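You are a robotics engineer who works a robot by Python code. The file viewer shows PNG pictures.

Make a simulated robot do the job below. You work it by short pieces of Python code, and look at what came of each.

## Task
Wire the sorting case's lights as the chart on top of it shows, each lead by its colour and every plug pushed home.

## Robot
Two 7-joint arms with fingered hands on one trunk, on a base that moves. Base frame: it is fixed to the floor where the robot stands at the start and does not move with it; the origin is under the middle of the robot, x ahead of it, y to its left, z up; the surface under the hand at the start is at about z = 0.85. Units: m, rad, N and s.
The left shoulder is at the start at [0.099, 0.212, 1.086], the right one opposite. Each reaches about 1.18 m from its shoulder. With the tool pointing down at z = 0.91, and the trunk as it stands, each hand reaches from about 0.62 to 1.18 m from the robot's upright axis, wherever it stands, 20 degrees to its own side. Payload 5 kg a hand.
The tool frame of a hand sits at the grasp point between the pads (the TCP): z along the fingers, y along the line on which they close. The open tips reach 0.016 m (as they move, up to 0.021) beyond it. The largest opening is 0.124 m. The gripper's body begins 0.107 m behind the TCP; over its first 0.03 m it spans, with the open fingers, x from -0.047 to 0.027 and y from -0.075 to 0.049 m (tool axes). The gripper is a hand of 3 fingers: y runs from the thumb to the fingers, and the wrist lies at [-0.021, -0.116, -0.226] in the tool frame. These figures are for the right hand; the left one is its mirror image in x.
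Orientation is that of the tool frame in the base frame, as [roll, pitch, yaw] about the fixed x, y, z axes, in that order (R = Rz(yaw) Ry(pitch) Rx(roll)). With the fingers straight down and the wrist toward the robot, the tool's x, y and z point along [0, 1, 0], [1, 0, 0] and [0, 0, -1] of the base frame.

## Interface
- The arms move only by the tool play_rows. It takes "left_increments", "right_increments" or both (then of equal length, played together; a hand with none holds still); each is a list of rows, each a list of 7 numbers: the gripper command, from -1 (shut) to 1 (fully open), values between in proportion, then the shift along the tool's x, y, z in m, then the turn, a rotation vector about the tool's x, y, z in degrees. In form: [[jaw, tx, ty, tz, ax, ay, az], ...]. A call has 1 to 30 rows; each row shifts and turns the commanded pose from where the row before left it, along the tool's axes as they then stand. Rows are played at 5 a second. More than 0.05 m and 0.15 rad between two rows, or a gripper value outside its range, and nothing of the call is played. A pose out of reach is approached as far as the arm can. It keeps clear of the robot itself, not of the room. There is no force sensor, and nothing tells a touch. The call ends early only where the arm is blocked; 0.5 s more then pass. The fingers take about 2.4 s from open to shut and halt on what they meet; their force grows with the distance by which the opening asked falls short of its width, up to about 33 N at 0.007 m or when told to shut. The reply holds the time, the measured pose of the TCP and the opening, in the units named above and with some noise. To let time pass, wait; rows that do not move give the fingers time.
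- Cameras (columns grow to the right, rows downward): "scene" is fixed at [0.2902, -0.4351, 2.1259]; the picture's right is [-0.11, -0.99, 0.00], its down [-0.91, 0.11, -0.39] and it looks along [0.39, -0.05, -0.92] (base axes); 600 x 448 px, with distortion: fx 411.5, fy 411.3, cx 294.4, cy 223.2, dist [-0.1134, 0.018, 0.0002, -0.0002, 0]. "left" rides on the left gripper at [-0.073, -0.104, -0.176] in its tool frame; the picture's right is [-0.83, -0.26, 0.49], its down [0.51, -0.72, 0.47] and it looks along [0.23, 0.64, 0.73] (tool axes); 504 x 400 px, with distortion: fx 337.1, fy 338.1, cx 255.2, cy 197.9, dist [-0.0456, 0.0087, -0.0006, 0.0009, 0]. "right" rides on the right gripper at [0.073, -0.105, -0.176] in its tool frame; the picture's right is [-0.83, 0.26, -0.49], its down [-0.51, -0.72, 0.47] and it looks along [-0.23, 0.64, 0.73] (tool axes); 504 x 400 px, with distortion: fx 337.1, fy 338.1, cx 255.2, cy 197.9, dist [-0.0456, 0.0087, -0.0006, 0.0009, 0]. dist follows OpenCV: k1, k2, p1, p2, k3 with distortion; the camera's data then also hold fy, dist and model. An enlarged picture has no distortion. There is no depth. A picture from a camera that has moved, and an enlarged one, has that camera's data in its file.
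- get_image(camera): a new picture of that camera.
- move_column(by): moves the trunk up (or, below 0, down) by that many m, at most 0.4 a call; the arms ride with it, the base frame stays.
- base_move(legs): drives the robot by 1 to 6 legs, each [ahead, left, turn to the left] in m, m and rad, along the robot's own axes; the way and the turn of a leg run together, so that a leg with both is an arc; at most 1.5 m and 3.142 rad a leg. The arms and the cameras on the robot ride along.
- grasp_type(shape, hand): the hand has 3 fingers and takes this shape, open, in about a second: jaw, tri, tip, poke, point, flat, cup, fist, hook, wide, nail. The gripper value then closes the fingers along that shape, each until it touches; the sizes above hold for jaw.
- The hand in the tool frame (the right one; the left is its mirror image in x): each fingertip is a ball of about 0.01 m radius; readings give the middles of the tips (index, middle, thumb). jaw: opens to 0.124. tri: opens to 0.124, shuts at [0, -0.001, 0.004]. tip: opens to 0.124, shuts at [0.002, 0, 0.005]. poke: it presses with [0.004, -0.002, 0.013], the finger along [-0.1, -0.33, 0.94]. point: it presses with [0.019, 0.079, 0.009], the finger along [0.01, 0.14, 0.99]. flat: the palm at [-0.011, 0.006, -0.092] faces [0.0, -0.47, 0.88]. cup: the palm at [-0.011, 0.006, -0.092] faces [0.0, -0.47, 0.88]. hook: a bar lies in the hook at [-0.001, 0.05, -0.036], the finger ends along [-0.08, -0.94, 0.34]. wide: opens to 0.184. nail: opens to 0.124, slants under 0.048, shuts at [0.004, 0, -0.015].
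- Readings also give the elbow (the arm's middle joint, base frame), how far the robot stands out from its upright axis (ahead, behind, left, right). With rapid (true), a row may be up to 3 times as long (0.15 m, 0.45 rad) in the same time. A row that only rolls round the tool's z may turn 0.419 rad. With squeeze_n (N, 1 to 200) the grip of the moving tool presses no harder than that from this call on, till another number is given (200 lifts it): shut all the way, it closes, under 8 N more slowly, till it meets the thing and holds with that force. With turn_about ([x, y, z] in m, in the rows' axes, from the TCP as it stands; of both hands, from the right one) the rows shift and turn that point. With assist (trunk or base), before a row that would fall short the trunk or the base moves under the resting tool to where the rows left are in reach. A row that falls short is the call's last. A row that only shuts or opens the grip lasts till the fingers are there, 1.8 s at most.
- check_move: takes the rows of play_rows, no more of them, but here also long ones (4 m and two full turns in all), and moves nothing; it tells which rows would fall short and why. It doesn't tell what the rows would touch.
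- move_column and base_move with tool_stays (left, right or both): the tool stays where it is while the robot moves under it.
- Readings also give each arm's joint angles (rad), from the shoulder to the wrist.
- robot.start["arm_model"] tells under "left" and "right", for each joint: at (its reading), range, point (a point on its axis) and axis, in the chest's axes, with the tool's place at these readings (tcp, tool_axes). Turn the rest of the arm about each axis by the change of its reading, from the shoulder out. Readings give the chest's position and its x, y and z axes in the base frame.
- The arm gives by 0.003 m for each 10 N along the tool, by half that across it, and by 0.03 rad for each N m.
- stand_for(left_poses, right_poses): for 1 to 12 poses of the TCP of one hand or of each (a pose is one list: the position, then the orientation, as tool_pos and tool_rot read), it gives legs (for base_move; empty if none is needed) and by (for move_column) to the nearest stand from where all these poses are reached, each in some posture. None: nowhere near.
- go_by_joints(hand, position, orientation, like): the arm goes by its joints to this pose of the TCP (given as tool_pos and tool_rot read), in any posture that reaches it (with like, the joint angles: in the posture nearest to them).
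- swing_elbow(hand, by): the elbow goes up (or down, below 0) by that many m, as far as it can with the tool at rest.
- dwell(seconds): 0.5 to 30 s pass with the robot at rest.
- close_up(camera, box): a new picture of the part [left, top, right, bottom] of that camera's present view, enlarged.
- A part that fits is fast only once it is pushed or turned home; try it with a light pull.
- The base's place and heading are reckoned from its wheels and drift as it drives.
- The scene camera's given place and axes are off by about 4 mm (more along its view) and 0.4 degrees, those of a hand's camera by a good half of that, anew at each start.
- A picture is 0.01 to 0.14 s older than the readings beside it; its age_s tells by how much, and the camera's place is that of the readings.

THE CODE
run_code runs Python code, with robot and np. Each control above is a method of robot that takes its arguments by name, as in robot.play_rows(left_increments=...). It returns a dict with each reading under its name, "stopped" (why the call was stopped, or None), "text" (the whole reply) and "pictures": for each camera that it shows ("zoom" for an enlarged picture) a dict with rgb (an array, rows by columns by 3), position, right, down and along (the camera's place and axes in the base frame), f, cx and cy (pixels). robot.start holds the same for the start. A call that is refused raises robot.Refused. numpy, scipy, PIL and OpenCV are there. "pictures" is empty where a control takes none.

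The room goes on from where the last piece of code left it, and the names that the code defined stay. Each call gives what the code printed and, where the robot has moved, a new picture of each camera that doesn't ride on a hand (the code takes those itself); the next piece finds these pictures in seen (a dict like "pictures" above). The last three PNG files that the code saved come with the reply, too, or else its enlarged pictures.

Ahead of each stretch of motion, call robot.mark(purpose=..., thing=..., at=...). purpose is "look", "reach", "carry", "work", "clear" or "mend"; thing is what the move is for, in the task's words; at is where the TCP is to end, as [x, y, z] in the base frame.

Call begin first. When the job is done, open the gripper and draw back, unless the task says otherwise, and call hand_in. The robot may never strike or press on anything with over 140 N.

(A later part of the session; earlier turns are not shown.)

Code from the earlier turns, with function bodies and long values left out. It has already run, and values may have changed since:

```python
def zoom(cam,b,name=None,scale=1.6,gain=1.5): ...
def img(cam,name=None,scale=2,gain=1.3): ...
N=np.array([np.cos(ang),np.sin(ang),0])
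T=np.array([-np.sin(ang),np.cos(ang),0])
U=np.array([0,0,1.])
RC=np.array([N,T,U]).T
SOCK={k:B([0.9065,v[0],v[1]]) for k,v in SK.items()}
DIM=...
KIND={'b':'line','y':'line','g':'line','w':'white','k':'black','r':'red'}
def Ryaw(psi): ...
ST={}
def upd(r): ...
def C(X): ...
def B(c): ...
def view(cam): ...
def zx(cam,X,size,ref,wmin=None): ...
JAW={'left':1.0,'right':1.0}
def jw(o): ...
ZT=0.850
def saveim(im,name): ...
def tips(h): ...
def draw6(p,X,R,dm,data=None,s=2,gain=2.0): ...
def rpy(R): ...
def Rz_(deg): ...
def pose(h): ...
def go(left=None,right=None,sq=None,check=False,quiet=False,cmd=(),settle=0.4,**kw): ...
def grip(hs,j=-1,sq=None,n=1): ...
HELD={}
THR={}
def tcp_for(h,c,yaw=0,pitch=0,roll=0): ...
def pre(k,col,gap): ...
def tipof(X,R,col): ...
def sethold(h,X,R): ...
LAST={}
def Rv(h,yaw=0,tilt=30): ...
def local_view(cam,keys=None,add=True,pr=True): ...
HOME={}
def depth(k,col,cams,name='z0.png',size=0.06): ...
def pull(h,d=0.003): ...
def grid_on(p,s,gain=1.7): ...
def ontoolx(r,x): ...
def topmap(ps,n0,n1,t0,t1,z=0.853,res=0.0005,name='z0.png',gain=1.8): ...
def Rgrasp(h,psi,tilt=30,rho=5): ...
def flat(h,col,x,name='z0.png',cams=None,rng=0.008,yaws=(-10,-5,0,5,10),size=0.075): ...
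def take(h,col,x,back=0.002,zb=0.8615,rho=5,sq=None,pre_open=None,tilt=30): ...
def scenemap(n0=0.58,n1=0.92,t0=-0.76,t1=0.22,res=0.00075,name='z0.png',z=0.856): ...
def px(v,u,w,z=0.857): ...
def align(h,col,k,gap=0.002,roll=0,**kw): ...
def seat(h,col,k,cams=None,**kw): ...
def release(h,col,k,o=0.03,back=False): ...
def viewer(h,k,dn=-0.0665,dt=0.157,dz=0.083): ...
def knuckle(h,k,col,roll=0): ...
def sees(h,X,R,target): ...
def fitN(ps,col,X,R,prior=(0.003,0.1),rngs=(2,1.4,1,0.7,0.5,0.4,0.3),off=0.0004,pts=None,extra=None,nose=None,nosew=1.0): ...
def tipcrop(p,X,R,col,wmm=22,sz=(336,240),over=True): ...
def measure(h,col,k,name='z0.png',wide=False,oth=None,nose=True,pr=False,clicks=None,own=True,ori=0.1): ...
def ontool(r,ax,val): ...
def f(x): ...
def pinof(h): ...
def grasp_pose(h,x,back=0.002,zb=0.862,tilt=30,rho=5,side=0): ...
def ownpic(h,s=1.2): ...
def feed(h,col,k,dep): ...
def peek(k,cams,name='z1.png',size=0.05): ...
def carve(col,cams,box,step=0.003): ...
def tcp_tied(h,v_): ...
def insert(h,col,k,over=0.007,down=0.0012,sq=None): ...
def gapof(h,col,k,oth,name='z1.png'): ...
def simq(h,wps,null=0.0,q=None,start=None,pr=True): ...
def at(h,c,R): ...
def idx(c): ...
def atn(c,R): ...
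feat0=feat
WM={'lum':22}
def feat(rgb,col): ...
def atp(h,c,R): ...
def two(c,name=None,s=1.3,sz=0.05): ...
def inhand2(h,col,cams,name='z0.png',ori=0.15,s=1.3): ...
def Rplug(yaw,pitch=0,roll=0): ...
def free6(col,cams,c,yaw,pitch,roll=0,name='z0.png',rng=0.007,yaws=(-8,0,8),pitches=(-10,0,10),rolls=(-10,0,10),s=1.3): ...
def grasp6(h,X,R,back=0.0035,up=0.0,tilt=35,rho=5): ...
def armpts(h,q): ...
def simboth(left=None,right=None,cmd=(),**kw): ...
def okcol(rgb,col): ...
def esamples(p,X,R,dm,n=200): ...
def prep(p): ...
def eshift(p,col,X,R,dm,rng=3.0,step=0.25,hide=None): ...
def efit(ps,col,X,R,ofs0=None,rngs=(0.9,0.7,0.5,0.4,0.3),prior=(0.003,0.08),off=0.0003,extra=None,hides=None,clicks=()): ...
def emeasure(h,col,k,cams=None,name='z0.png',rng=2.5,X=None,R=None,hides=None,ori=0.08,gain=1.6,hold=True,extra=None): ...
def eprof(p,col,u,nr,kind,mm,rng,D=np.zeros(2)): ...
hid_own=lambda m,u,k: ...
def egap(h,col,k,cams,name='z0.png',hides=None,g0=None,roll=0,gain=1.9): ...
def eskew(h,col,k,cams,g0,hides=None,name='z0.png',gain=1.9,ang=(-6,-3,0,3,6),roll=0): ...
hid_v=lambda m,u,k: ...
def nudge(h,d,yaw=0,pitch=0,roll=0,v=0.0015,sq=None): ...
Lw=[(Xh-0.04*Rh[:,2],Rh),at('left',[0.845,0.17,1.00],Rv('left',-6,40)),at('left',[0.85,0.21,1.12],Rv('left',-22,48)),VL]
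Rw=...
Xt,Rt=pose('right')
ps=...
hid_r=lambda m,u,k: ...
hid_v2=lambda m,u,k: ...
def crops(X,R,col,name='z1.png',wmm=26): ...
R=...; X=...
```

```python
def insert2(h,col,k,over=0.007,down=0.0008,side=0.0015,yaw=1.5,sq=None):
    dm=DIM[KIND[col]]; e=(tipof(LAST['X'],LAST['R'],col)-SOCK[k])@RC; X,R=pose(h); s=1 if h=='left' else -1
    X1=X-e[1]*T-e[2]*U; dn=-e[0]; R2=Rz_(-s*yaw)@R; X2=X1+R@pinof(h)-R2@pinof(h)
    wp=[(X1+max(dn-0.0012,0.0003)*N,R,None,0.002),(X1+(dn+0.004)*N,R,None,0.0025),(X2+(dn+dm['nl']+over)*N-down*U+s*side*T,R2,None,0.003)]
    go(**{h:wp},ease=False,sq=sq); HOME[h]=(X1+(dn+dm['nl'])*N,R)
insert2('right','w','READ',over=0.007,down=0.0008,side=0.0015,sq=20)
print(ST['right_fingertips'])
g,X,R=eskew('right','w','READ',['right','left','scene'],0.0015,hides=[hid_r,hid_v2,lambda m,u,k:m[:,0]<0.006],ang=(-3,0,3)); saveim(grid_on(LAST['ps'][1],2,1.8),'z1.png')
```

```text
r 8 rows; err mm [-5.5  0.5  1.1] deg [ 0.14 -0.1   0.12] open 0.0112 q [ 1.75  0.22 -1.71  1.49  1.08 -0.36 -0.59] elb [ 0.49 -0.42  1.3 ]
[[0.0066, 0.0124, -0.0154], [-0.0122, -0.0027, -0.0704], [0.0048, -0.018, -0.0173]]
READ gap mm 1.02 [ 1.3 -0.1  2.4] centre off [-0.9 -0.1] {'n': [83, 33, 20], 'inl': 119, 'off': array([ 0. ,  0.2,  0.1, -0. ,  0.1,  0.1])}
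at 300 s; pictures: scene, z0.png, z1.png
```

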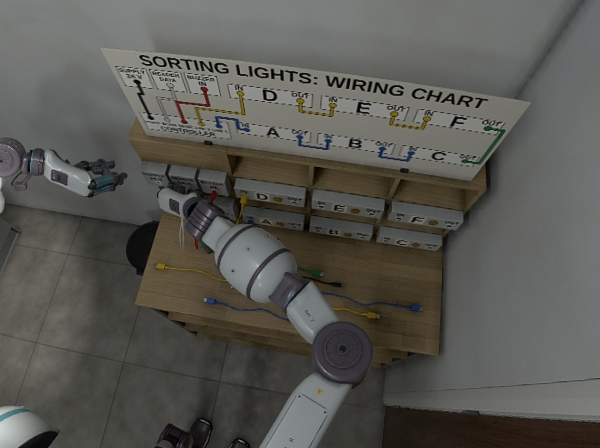

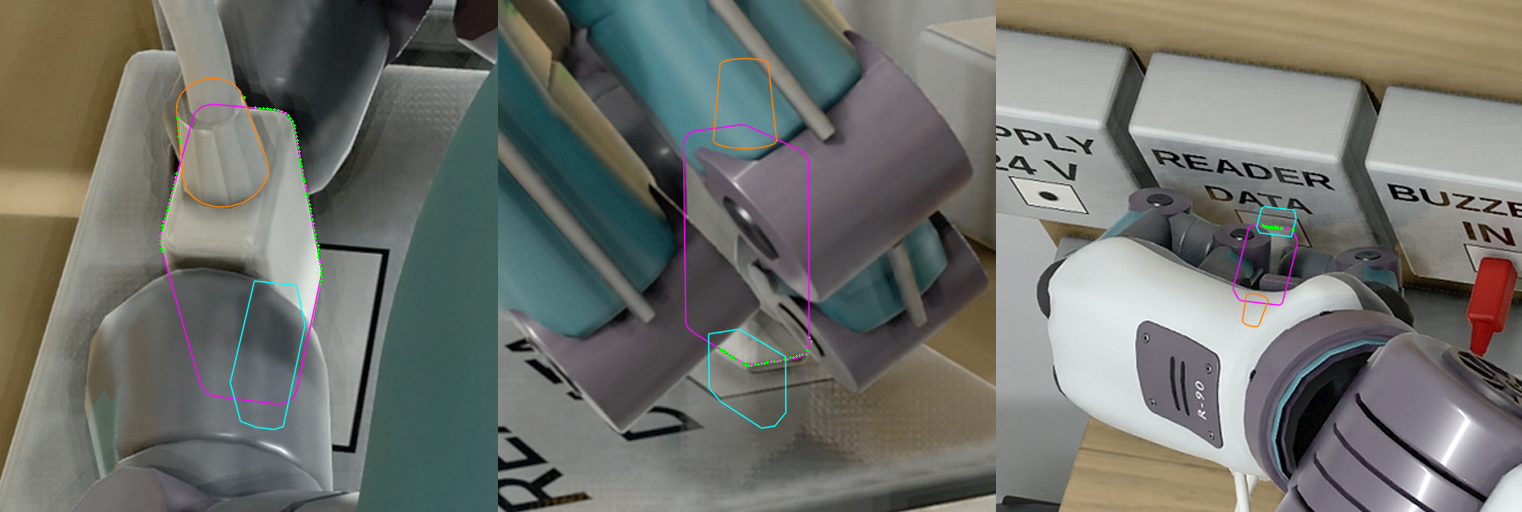

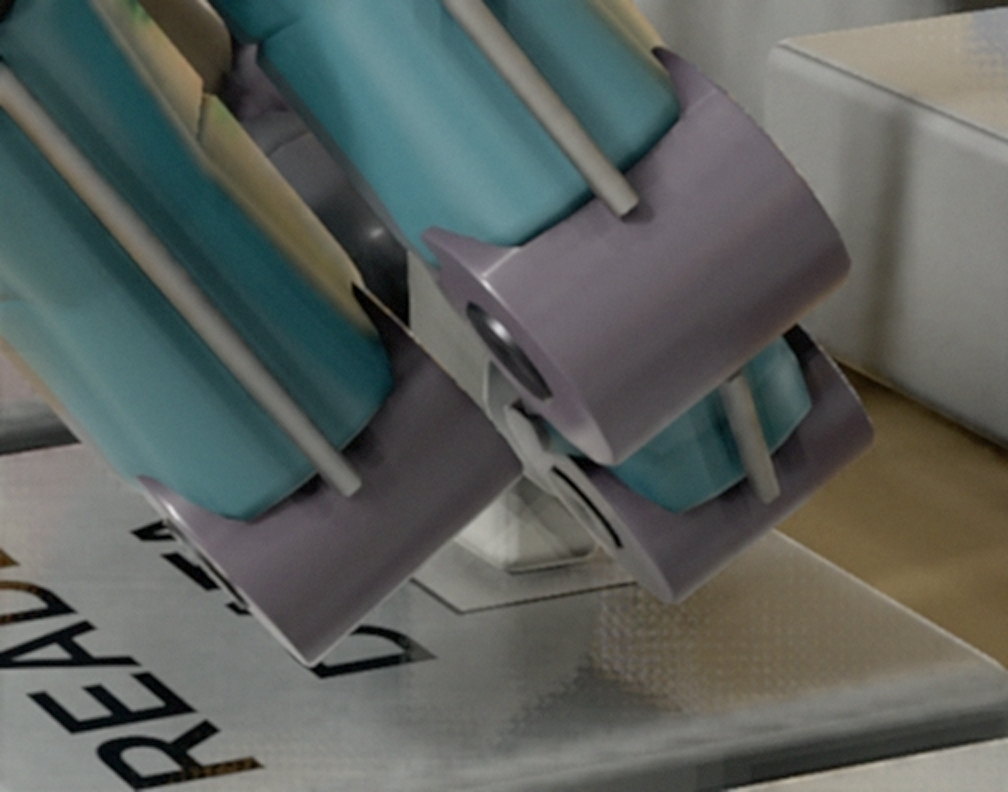

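```python
g,X,R=eskew('right','w','READ',['right','left'],-0.001,hides=[hid_r,hid_v2],ang=(-2,0,2))
p=LAST['ps'][1]; home=SOCK['READ']-N*DIM['white']['L']/2
saveim(draw6(p,home,RC,DIM['white'],None,s=4,gain=2.0)[800:1400,700:1500],'z1.png')
```

```text
READ gap mm 0.33 [ 1.4 -0.3  1.9] centre off [-0.5 -0.2] {'n': [82, 29], 'inl': 103, 'off': array([-0. ,  0.1,  0.1, -0. ])}
at 300 s; pictures: z0.png, z1.png
```

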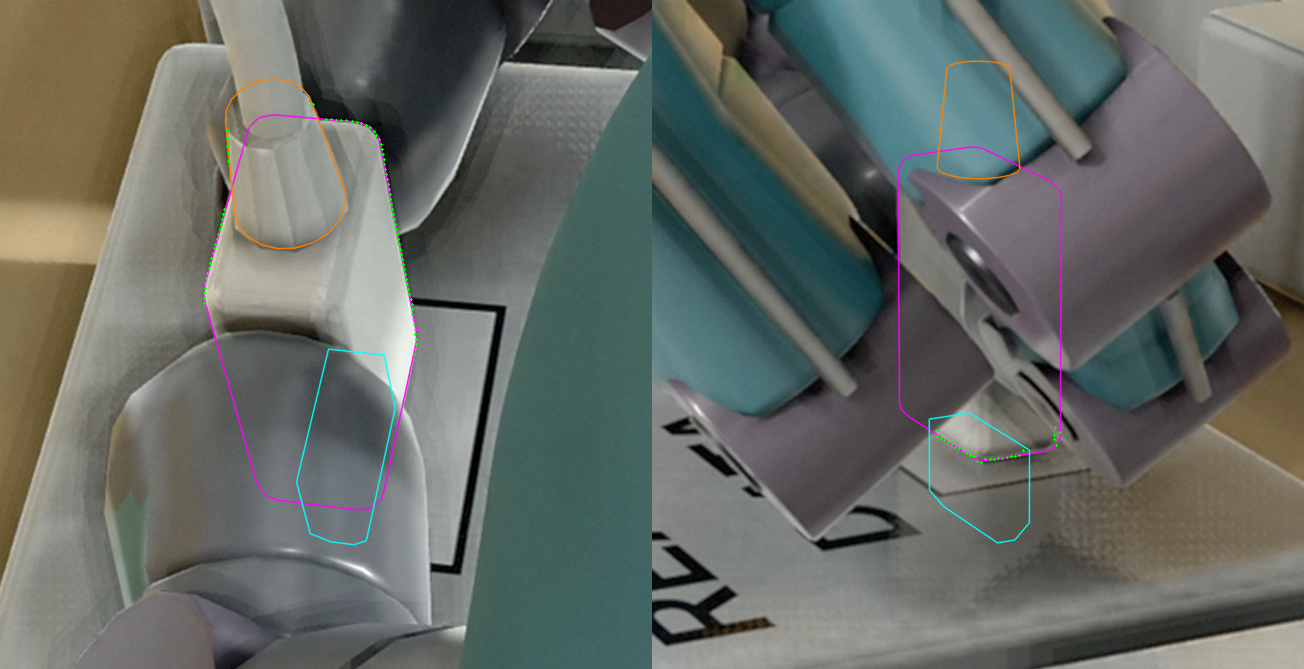

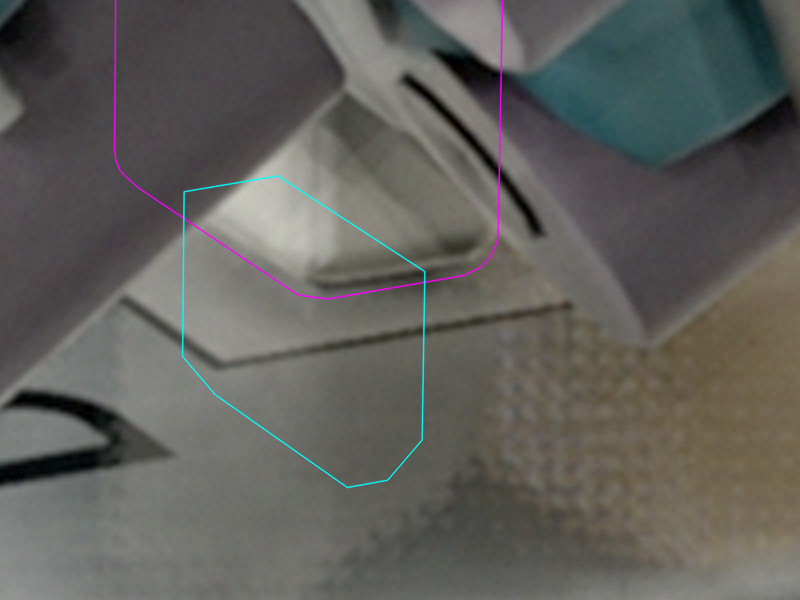

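```python
nudge('right',[0.0025,0.0012,0.0],yaw=-1,sq=22); print(ST['right_fingertips'])
g,X,R=eskew('right','w','READ',['right','left'],-0.0005,hides=[hid_r,hid_v2],ang=(-2,0,2))
p=LAST['ps'][1]; saveim(draw6(p,home,RC,DIM['white'],None,s=4,gain=2.0)[800:1400,700:1500],'z1.png')
```

```text
r 2 rows; err mm [-7.5  1.1  1.6] deg [ 0.01 -0.11  0.37] open 0.0113 q [ 1.74  0.21 -1.69  1.49  1.05 -0.38 -0.56] elb [ 0.49 -0.42  1.29]
[[0.0059, 0.0137, -0.0153], [-0.0122, -0.0027, -0.0704], [0.0064, -0.0187, -0.0175]]
READ gap mm 0.16 [ 3.8 -0.1 -0.7] centre off [0.2 0. ] {'n': [86, 17], 'inl': 98, 'off': array([0.1, 0. , 0. , 0. ])}
at 301 s; pictures: scene, z0.png, z1.png
```

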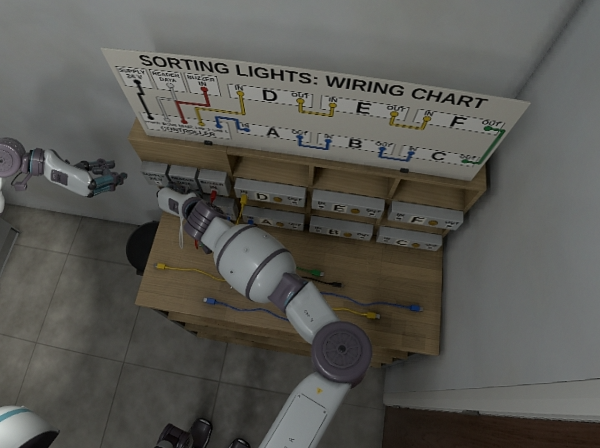

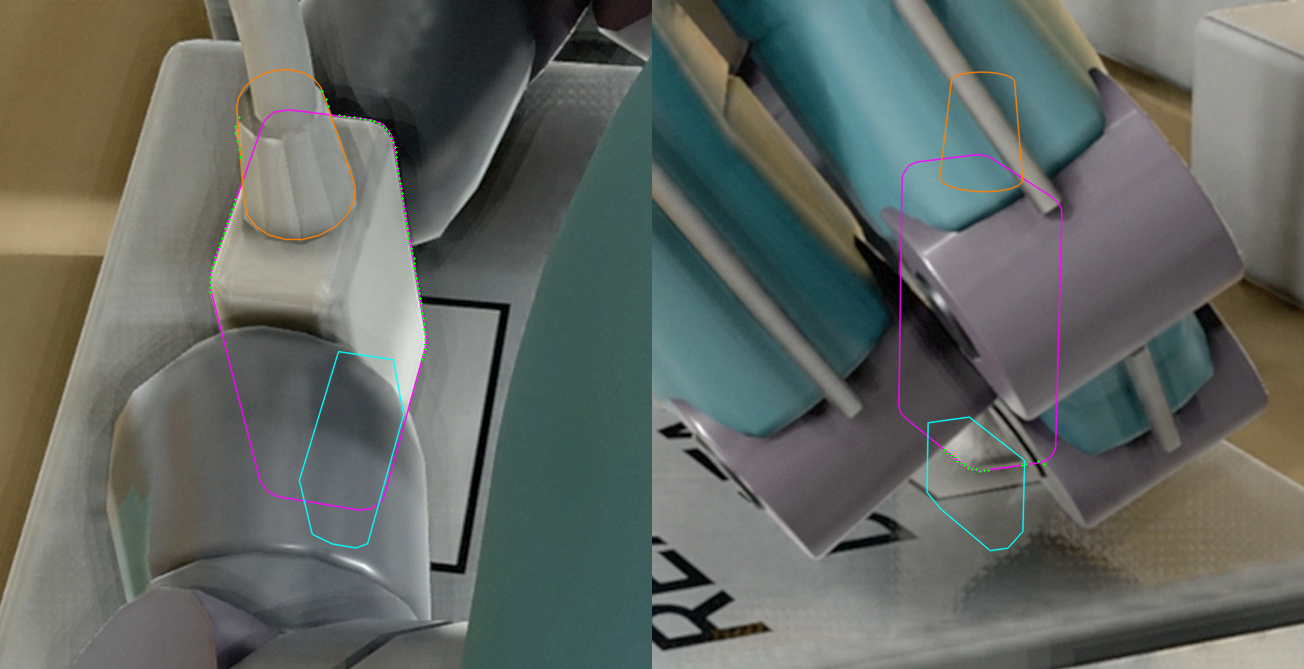

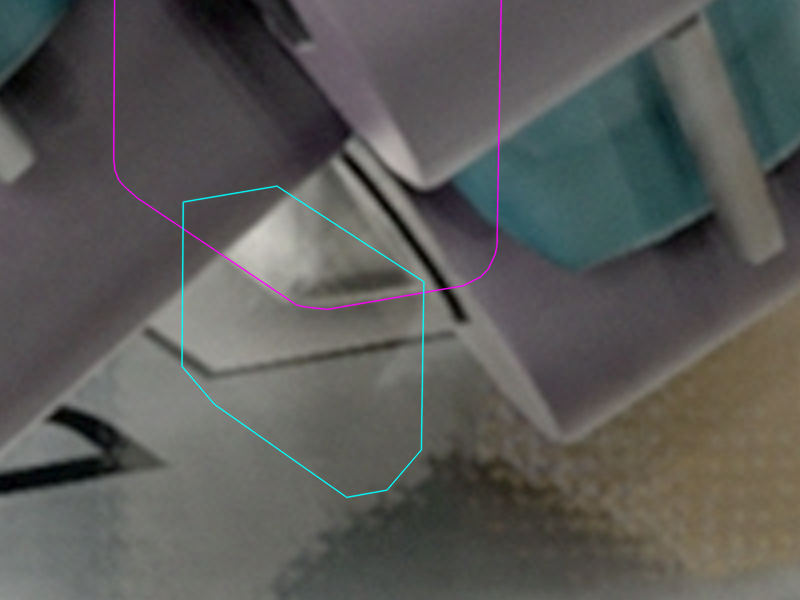

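```python
X,R=HOME['right']; pull('right',0.002)
g,X,R=eskew('right','w','READ',['right','left'],-0.0005,hides=[hid_r,hid_v2],ang=(-2,0,2))
p=LAST['ps'][1]; saveim(draw6(p,home,RC,DIM['white'],None,s=4,gain=2.0)[800:1400,700:1500],'z1.png')
xk=flat('right','k',[0.750,-0.416,np.radians(-90)],name='z2.png',cams=['scene'],rng=0.004,yaws=(-4,0,4),size=0.08)
```

```text
r 3 rows; err mm [ 2.4 -0.4  1.1] deg [ 0.2  -0.11  0.14] open 0.0093 q [ 1.72  0.22 -1.67  1.51  1.   -0.4  -0.52] elb [ 0.49 -0.42  1.28]
READ gap mm 0.99 [-0.9 -0.7  0.9] centre off [-0.4  0.2] {'n': [82, 31], 'inl': 105, 'off': array([ 0. , -0.1, -0.4,  0. ])}
flat k [ 0.7497 -0.4167] -89.7 83 0.06
at 302 s; pictures: scene, z0.png, z1.png, z2.png
```

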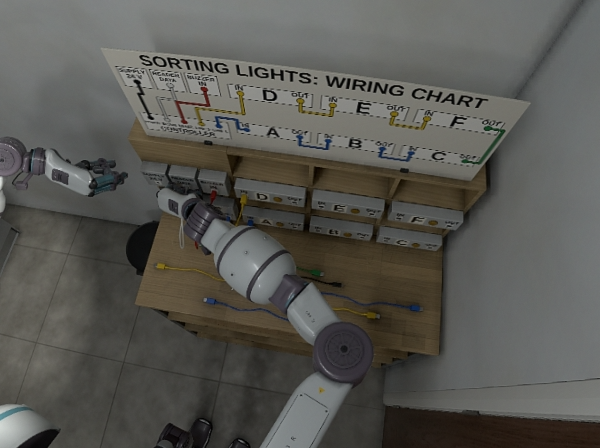

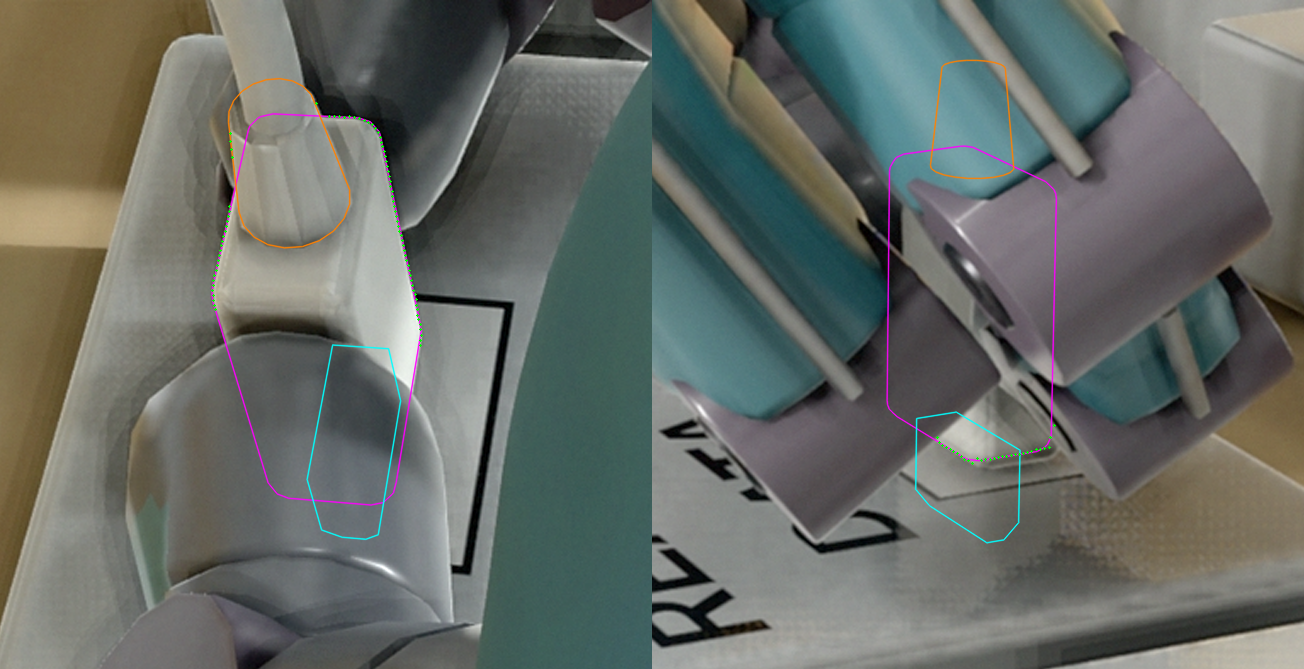

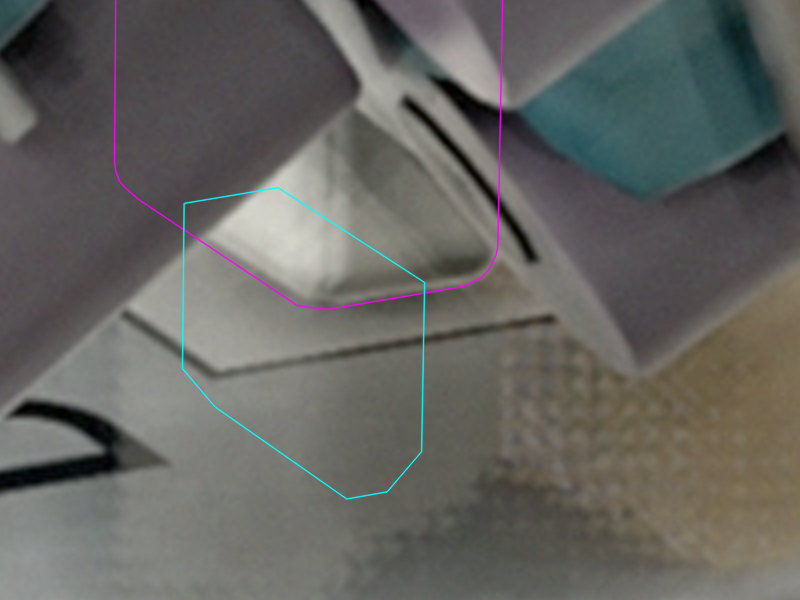

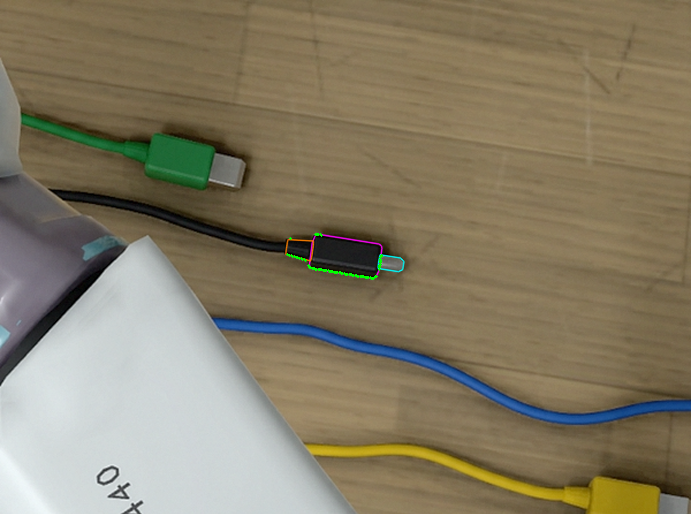

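```python
Xh,Rh=HOME['right']; pt=np.array([0,-0.0005,0.0045])
Rg=Rgrasp('right',xk[2],55,4); 
Rw=[(Xh-0.075*Rh[:,2],Rh),atp('right',[0.80,-0.08,1.165],Rv('right',-12,38)),atp('right',[0.77,-0.31,1.08],Rv('right',-48,32)),atp('right',[0.752,-0.405,0.945],Rv('right',-82,48)),atp('right',[0.750,-0.413,0.888],Rg)]
simboth(None,Rw,v=0.04); go(right=Rw,v=0.04,check=True);
```

```text
1: gap 0.101(9,8) wall 0.272  marg 0.63 q6 -0.42
3: gap 0.084(9,8) wall 0.246  marg 0.69 q6 -0.54
5: gap 0.104(9,9) wall 0.216  marg 0.71 q6 -0.69
7: gap 0.173(9,9) wall 0.167  marg 0.64 q6 -0.78
9: gap 0.240(9,8) wall 0.130  marg 0.59 q6 -0.86
11: gap 0.309(9,8) wall 0.096  marg 0.55 q6 -0.91
13: gap 0.375(9,8) wall 0.074  marg 0.54 q6 -0.96
15: gap 0.420(9,8) wall 0.068  marg 0.54 q6 -1.05
17: gap 0.456(9,8) wall 0.071  marg 0.54 q6 -1.18
19: gap 0.450(9,5) wall 0.084  marg 0.57 q6 -1.33
21: gap 0.438(9,5) wall 0.108  marg 0.52 q6 -1.48
23: gap 0.440(9,5) wall 0.135  marg 0.42 q6 -1.59
24: gap 0.440(9,5) wall 0.139  marg 0.41 q6 -1.60
24 rows: every row is in reach
right fingertips at the last pose, as now bent (base frame): [[0.63, -0.582, 0.894], [0.619, -0.543, 0.941], [0.599, -0.573, 0.896]]
at 302 s; pictures: scene
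```

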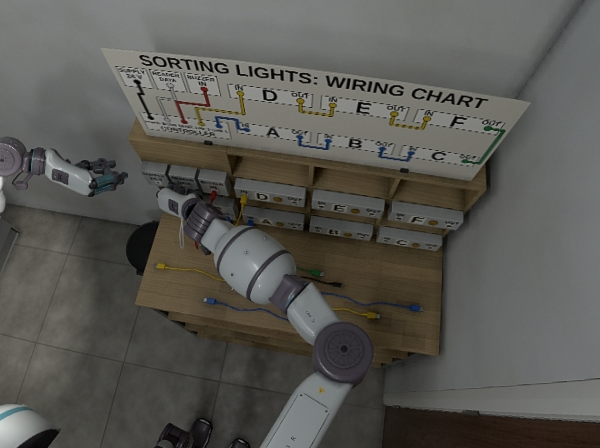

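```python
X,R=release('right','w','READ',o=0.028)
go(right=[(X-0.075*R[:,2],R,None,0.02)],settle=0.0,quiet=True)
robot.mark(purpose='reach',thing='black lead, right plug',at=atp('right',[0.750,-0.413,0.860],Rg)[0].tolist())
r=upd(robot.grasp_type(shape='tip',hand='right')); JAW['right']=1.0; print(r['stopped'])
go(right=[Rw[1]+(jw(0.08),),Rw[2]+(jw(0.03),),Rw[3]+(jw(0.022),),Rw[4]+(None,0.02)],v=0.04,cmd=('right',))
print(tips('right').round(4))
WM['lum']=34
g=egap(None,'w','READ',['left','scene'],name='z0.png'); g=egap(None,'w','SCAN',['left','scene'],name='z1.png')
v_=local_view('right'); pk=zx('right',B([0.7497,-0.4167,0.856]),0.05,v_); ps_=zx('scene',B([0.7497,-0.4167,0.856]),0.08,view('scene'))
saveim(np.hstack([draw6(p,B([0.7497,-0.4167,0.856]),Ryaw(xk[2]),DIM['black'],None,s=1.3,gain=2.4)[:514] for p in (pk,ps_)]),'z2.png')
```

```text
None
r 23 rows; err mm [-2.9 -0.5  1.3] deg [-0.01  0.28 -0.35] open 0.0215 q [ 1.45  0.6  -1.74  1.74  0.07 -1.6   0.81] elb [ 0.35 -0.56  1.18]
[[ 0.7688 -0.4126  0.8887]
 [ 0.7402 -0.3708  0.9346]
 [ 0.7257 -0.4127  0.8883]]
READ gap mm 0.47 each [0.5, 1.4] [-2.5 -1.2 -0.1] {'n': [205, 200], 'inl': 283, 'off': array([0. , 0.3, 0. , 0.2])}
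SCAN gap mm 0.61 each [0.8, 1.4] [-0.1  0.5  1. ] {'n': [132, 152], 'inl': 206, 'off': array([0.2, 0.3, 0.2, 0.3])}
   right tie Bin[ 0.3 -0.1] bad []
at 311 s; pictures: scene, z0.png, z1.png, z2.png
```

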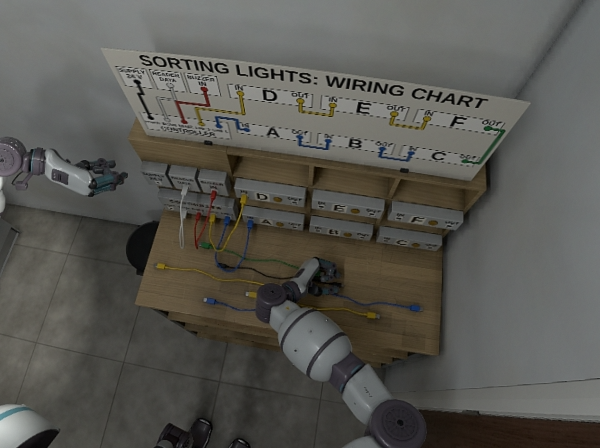

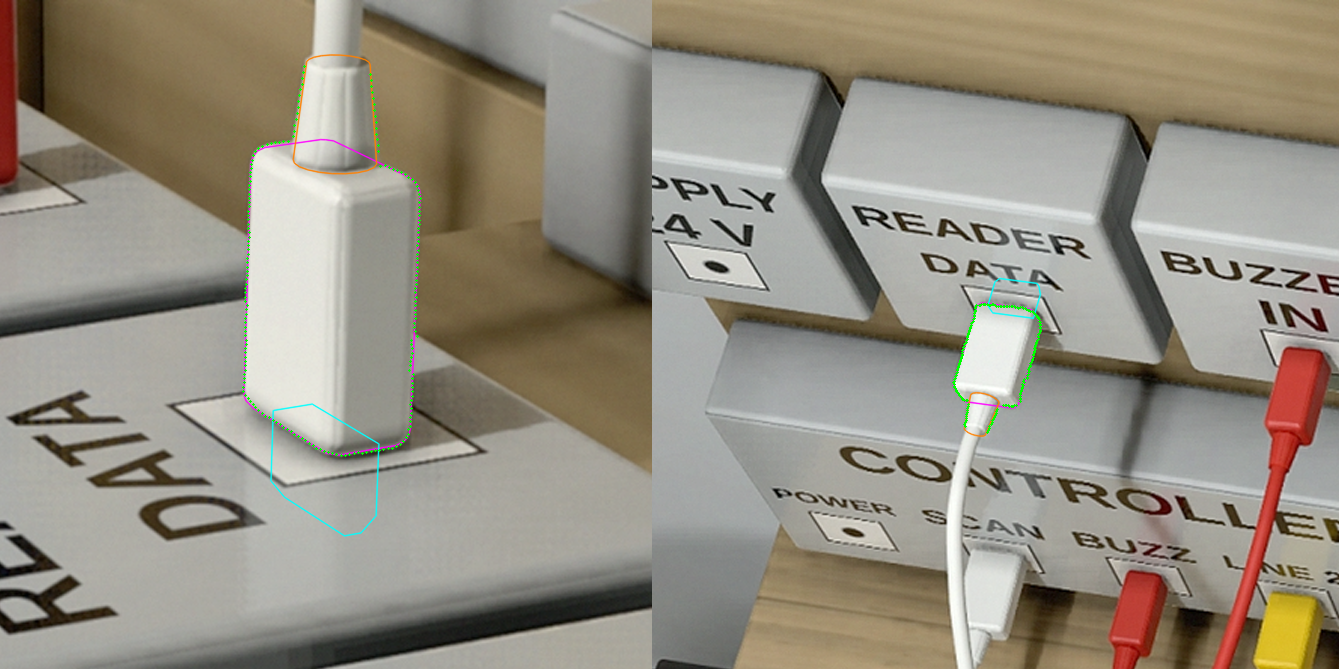

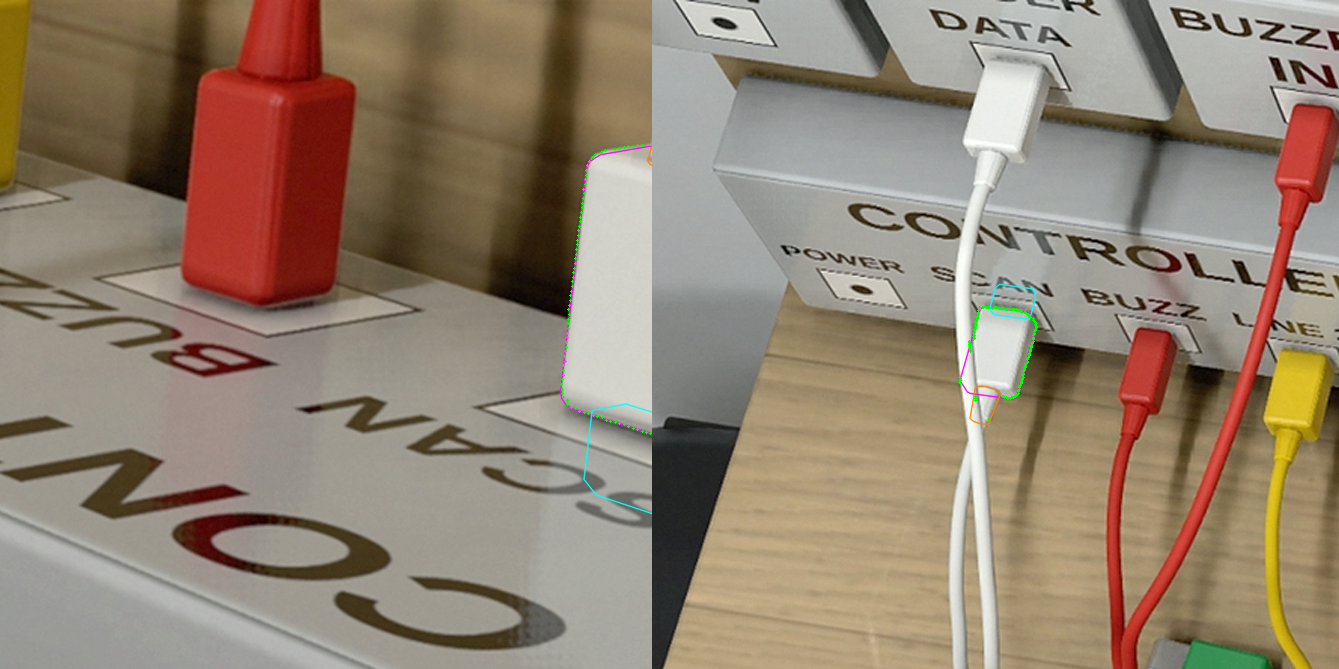

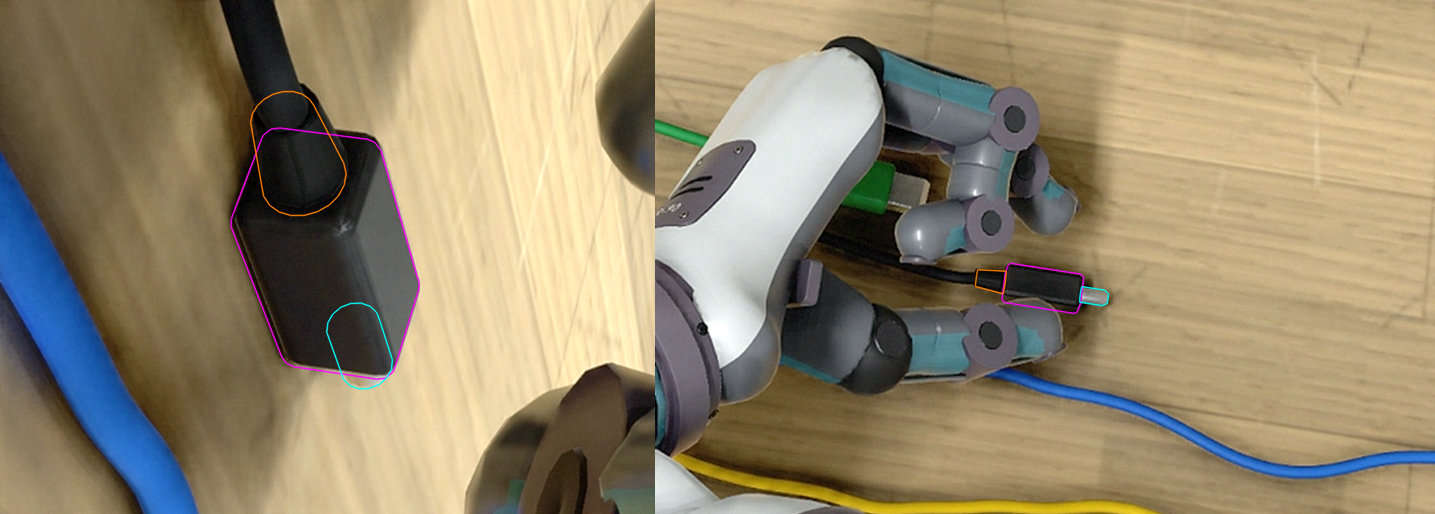

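```python
DIM['black'].update(L=0.0265,r=0.002,r0=0.00403,r1=0.0029)
def eflat(col,cams,x,name='z0.png',rng=2.0,hides=None,gain=2.4):
    dm=DIM[KIND[col]]; X=B([x[0],x[1],ZT+dm['H']/2]); R=Ryaw(x[2]); hides=hides or [None]*len(cams)
    ps=[prep(zx(c,X,0.05 if c!='scene' else 0.08,local_view(c,pr=False))) for c in cams]
    sh=[eshift(p,col,X,R,dm,rng=rng,hide=hd) for p,hd in zip(ps,hides)]; o0=[(s_[0][0]*p['right']+s_[0][1]*p['down'])*1e-3 for s_,p in zip(sh,ps)]
    X,R,q,data,ofs=efit(ps,col,X,R,ofs0=o0,hides=hides,prior=(np.array([.004,.004,.0003]),np.array([.01,.01,.1])),off=0.0005)
    print(col,C(X),rpy(R),q); d=RC.T@R[:,0]
    saveim(np.hstack([draw6(p,X+f,R,dm,data,s=1.3*396/p['rgb'].shape[0],gain=gain)[:514] for p,f in zip(ps,ofs)]),name)
    return np.r_[C(X)[:2],np.arctan2(d[1],d[0])],ps
a_=np.asarray(pk['rgb']); print(a_[200,160:200:3].tolist(),a_[200,290:330:4].tolist()); a_=np.asarray(ps_['rgb']); print(a_[212:256:3,300].tolist())
WM['klum']=45
def okcol(rgb,col):
    f=rgb; L_=f.mean(-1)
    if col=='w': return (L_>WM['lum'])&(f[...,2]>0.74*f[...,0])&(f[...,1]>0.90*f[...,0])&(f[...,1]<1.13*f[...,0])&(f[...,1]>0.95*f[...,2])
    if col=='k': return (L_<WM.get('klum',32))&(f[...,1]<1.25*f[...,0]+2)&(f[...,2]>0.72*f[...,0]-2.0)
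    return np.asarray(feat0(f.reshape(-1,1,3) if False else f,col)[0])>THR.get(col,feat0(f[:1,:1],col)[1])
xk,_=eflat('k',['right','scene'],xk)
```

```text
[[47, 39, 27], [44, 37, 25], [44, 37, 23], [45, 38, 24], [47, 40, 26], [46, 38, 24], [41, 36, 22], [40, 33, 21], [35, 30, 17], [21, 16, 8], [8, 5, 1], [16, 11, 5], [6, 4, 2], [7, 5, 4]] [[32, 33, 32], [31, 32, 30], [32, 33, 32], [32, 33, 33], [32, 32, 31], [32, 33, 32], [33, 34, 32], [83, 76, 62], [99, 86, 63], [97, 85, 62]]
[[9, 10, 10], [8, 8, 7], [7, 8, 8], [6, 7, 8], [6, 6, 6], [7, 7, 7], [8, 7, 6], [34, 31, 26], [26, 26, 25], [27, 27, 28], [31, 33, 34], [33, 34, 36], [36, 38, 40], [35, 37, 39], [36, 39, 41]]
k [ 0.75   -0.4169  0.856 ] [  0.   -0.7 -90.5] {'n': [171, 200], 'inl': 281, 'off': array([ 0.1, -0.1, -0.2,  0.3])}
at 311 s; pictures: z0.png
```

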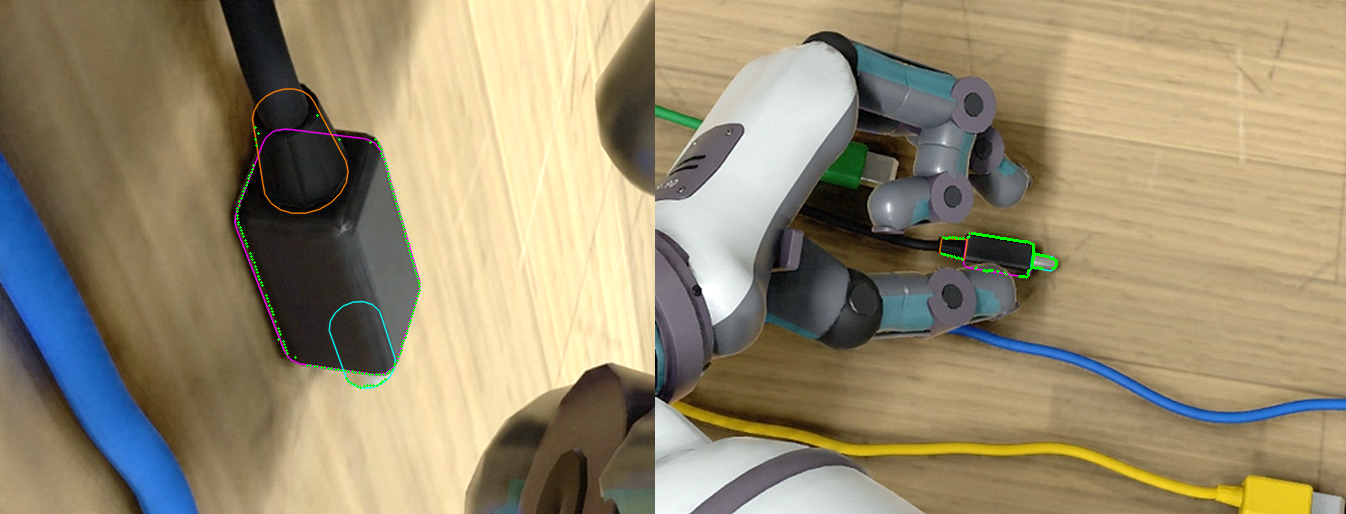

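```python
DIM['black'].update(L=0.027)
Xg,Rg=grasp_pose('right',xk,back=0.0035,zb=0.8593,rho=4,tilt=55)
go(right=[(Xg+0.013*U,Rg,None,0.014),(Xg,Rg,None,0.007)],settle=0.2); print(tips('right')[[0,2]].round(4).tolist())
grip(['right'],sq=18,n=2); tp=tips('right')[[0,2]]; print(tp.round(4).tolist())
Xp=B([xk[0],xk[1],ZT+0.0065]); Rp_=Ryaw(xk[2]); sethold('right',Xp+Rp_[:,1]*((B(tp.mean(0))-Xp)@Rp_[:,1]),Rp_)
Xt,Rt=pose('right'); X=Xt+Rt@HELD['right'][0]
saveim(np.hstack([draw6(zx(c,X,s_,local_view(c,pr=False)),X,Rp_,DIM['black'],None,s=1.3,gain=2.6)[:514] for c,s_ in(('right',0.05),('scene',0.08))]),'z0.png')
```

```text
r 4 rows; err mm [0.3 0.9 0.6] deg [-0.24 -0.14  0.01] open 0.0212 q [ 1.42  0.57 -1.76  1.69  0.04 -1.58  0.85] elb [ 0.36 -0.55  1.16]
[[0.7721, -0.4118, 0.8595], [0.729, -0.4117, 0.8612]]
r open 0.0045 tips [0.0016, 0.0136, 0.0059] [-0.0008, -0.0146, 0.0036] dev [0.1 0.3 1.8]
[[0.7643, -0.4135, 0.8601], [0.7359, -0.4127, 0.8612]]
at 313 s; pictures: scene, z0.png
```

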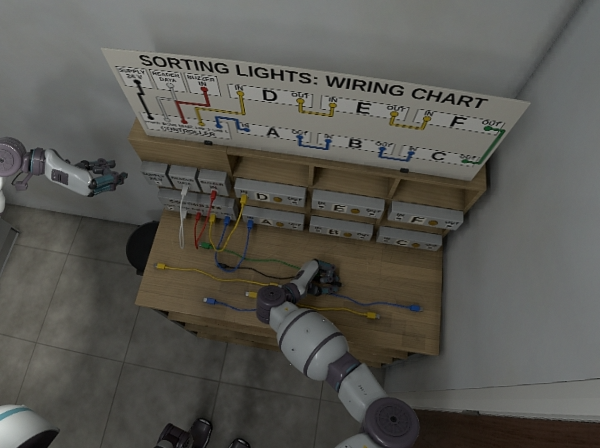

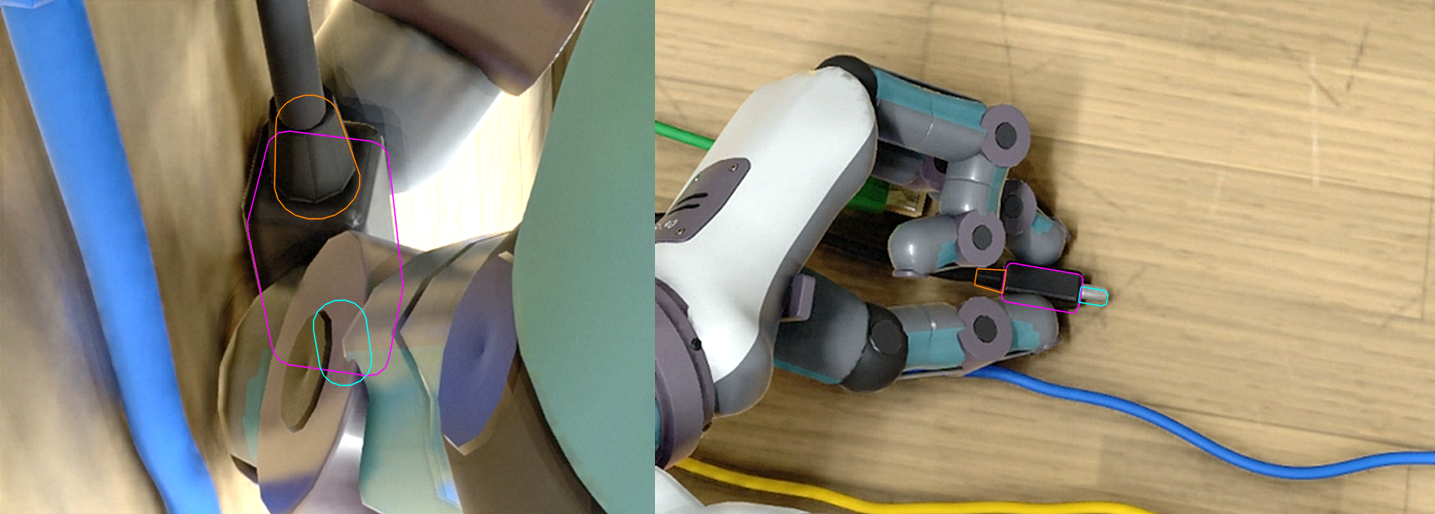

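```python
Rw=[tcp_for('right',[0.751,-0.425,0.872],yaw=-90)+(None,0.008),tcp_for('right',[0.756,-0.475,0.882],yaw=-86),tcp_for('right',[0.765,-0.520,0.893],yaw=-80)]
Lw=[atp('left',[0.855,0.19,1.215],Rv('left',-25,46)),atp('left',[0.815,0.10,1.21],Rv('left',2,30)),atp('left',[0.775,-0.01,1.19],Rv('left',35,20))]
simboth(Lw,Rw,v=0.03); go(Lw,Rw,v=0.03,check=True);
```

```text
1: gap 0.449(9,5) wall 0.147 chord 0.706 marg 0.75 0.42 q6 -1.09 -1.59
2: gap 0.445(9,5) wall 0.145 chord 0.703 marg 0.73 0.42 q6 -1.08 -1.59
3: gap 0.438(9,5) wall 0.141 chord 0.697 marg 0.71 0.43 q6 -1.08 -1.58
4: gap 0.431(9,5) wall 0.137 chord 0.690 marg 0.68 0.44 q6 -1.08 -1.57
5: gap 0.424(9,5) wall 0.131 chord 0.682 marg 0.63 0.46 q6 -1.06 -1.55
6: gap 0.415(9,5) wall 0.125 chord 0.673 marg 0.59 0.49 q6 -1.07 -1.52
7: gap 0.406(9,5) wall 0.118 chord 0.663 marg 0.55 0.51 q6 -1.09 -1.49
8: gap 0.396(9,5) wall 0.112 chord 0.652 marg 0.51 0.54 q6 -1.14 -1.46
9: gap 0.386(9,5) wall 0.106 chord 0.641 marg 0.49 0.57 q6 -1.20 -1.43
10: gap 0.378(9,5) wall 0.100 chord 0.629 marg 0.45 0.60 q6 -1.23 -1.40
11: gap 0.369(9,5) wall 0.095 chord 0.617 marg 0.43 0.63 q6 -1.28 -1.37
12: gap 0.359(9,5) wall 0.090 chord 0.603 marg 0.41 0.67 q6 -1.34 -1.34
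13: gap 0.350(9,5) wall 0.086 chord 0.589 marg 0.40 0.70 q6 -1.41 -1.31
14: gap 0.340(9,5) wall 0.082 chord 0.575 marg 0.39 0.73 q6 -1.48 -1.28
15: gap 0.334(9,5) wall 0.079 chord 0.566 marg 0.39 0.75 q6 -1.53 -1.26
16: gap 0.332(9,5) wall 0.079 chord 0.563 marg 0.39 0.75 q6 -1.54 -1.25
16: gap 0.332(9,5) wall 0.079 chord 0.563 marg 0.39 0.75 q6 -1.54 -1.25
16 rows: every row is in reach
left fingertips at the last pose, as now bent (base frame): [[0.751, -0.238, 1.188], [0.734, -0.214, 1.252], [0.735, -0.192, 1.191]]
right fingertips at the last pose, as now bent (base frame): [[0.614, -0.703, 0.894], [0.597, -0.658, 0.94], [0.585, -0.7, 0.895]]
at 313 s; pictures: scene
```

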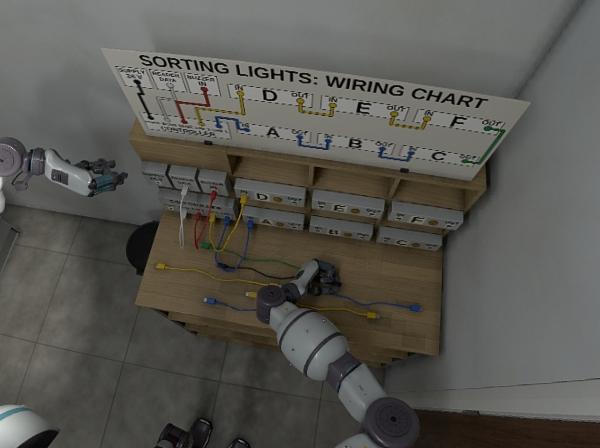

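```python
robot.mark(purpose='carry',thing='black lead (draw it out from under the blue loop)',at=Rw[-1][0].tolist())
pA=zoom('right',[235,225,315,289],None)
go(Lw,Rw,v=0.03); print(ST['right_fingertips'])
pB=zoom('right',[235,225,315,289],None); saveim(np.hstack([grid_on(pA,1.3,2.6),grid_on(pB,1.3,2.6)]),'z0.png')
img('left','z1.png',2,1.5); scenemap(name='z2.png')
```

```text
l 16 rows; err mm [ 0.5  1.8 -0.2] deg [ 0.2   0.12 -0.49] open 0.0273 q [ 1.35  0.86 -0.8   2.12  0.97 -1.55  0.19] elb [0.56 0.43 1.21]
r 16 rows; err mm [-1.   0.1 -1.1] deg [ 0.3   0.02 -0.03] open 0.007 q [ 1.49  0.79 -1.77  1.74  0.   -1.25  0.75] elb [ 0.29 -0.61  1.21]
[[0.0031, 0.0122, 0.0055], [-0.0124, -0.0022, -0.0707], [-0.0017, -0.0139, 0.0029]]
at 317 s; pictures: scene, z0.png, z1.png, z2.png
```

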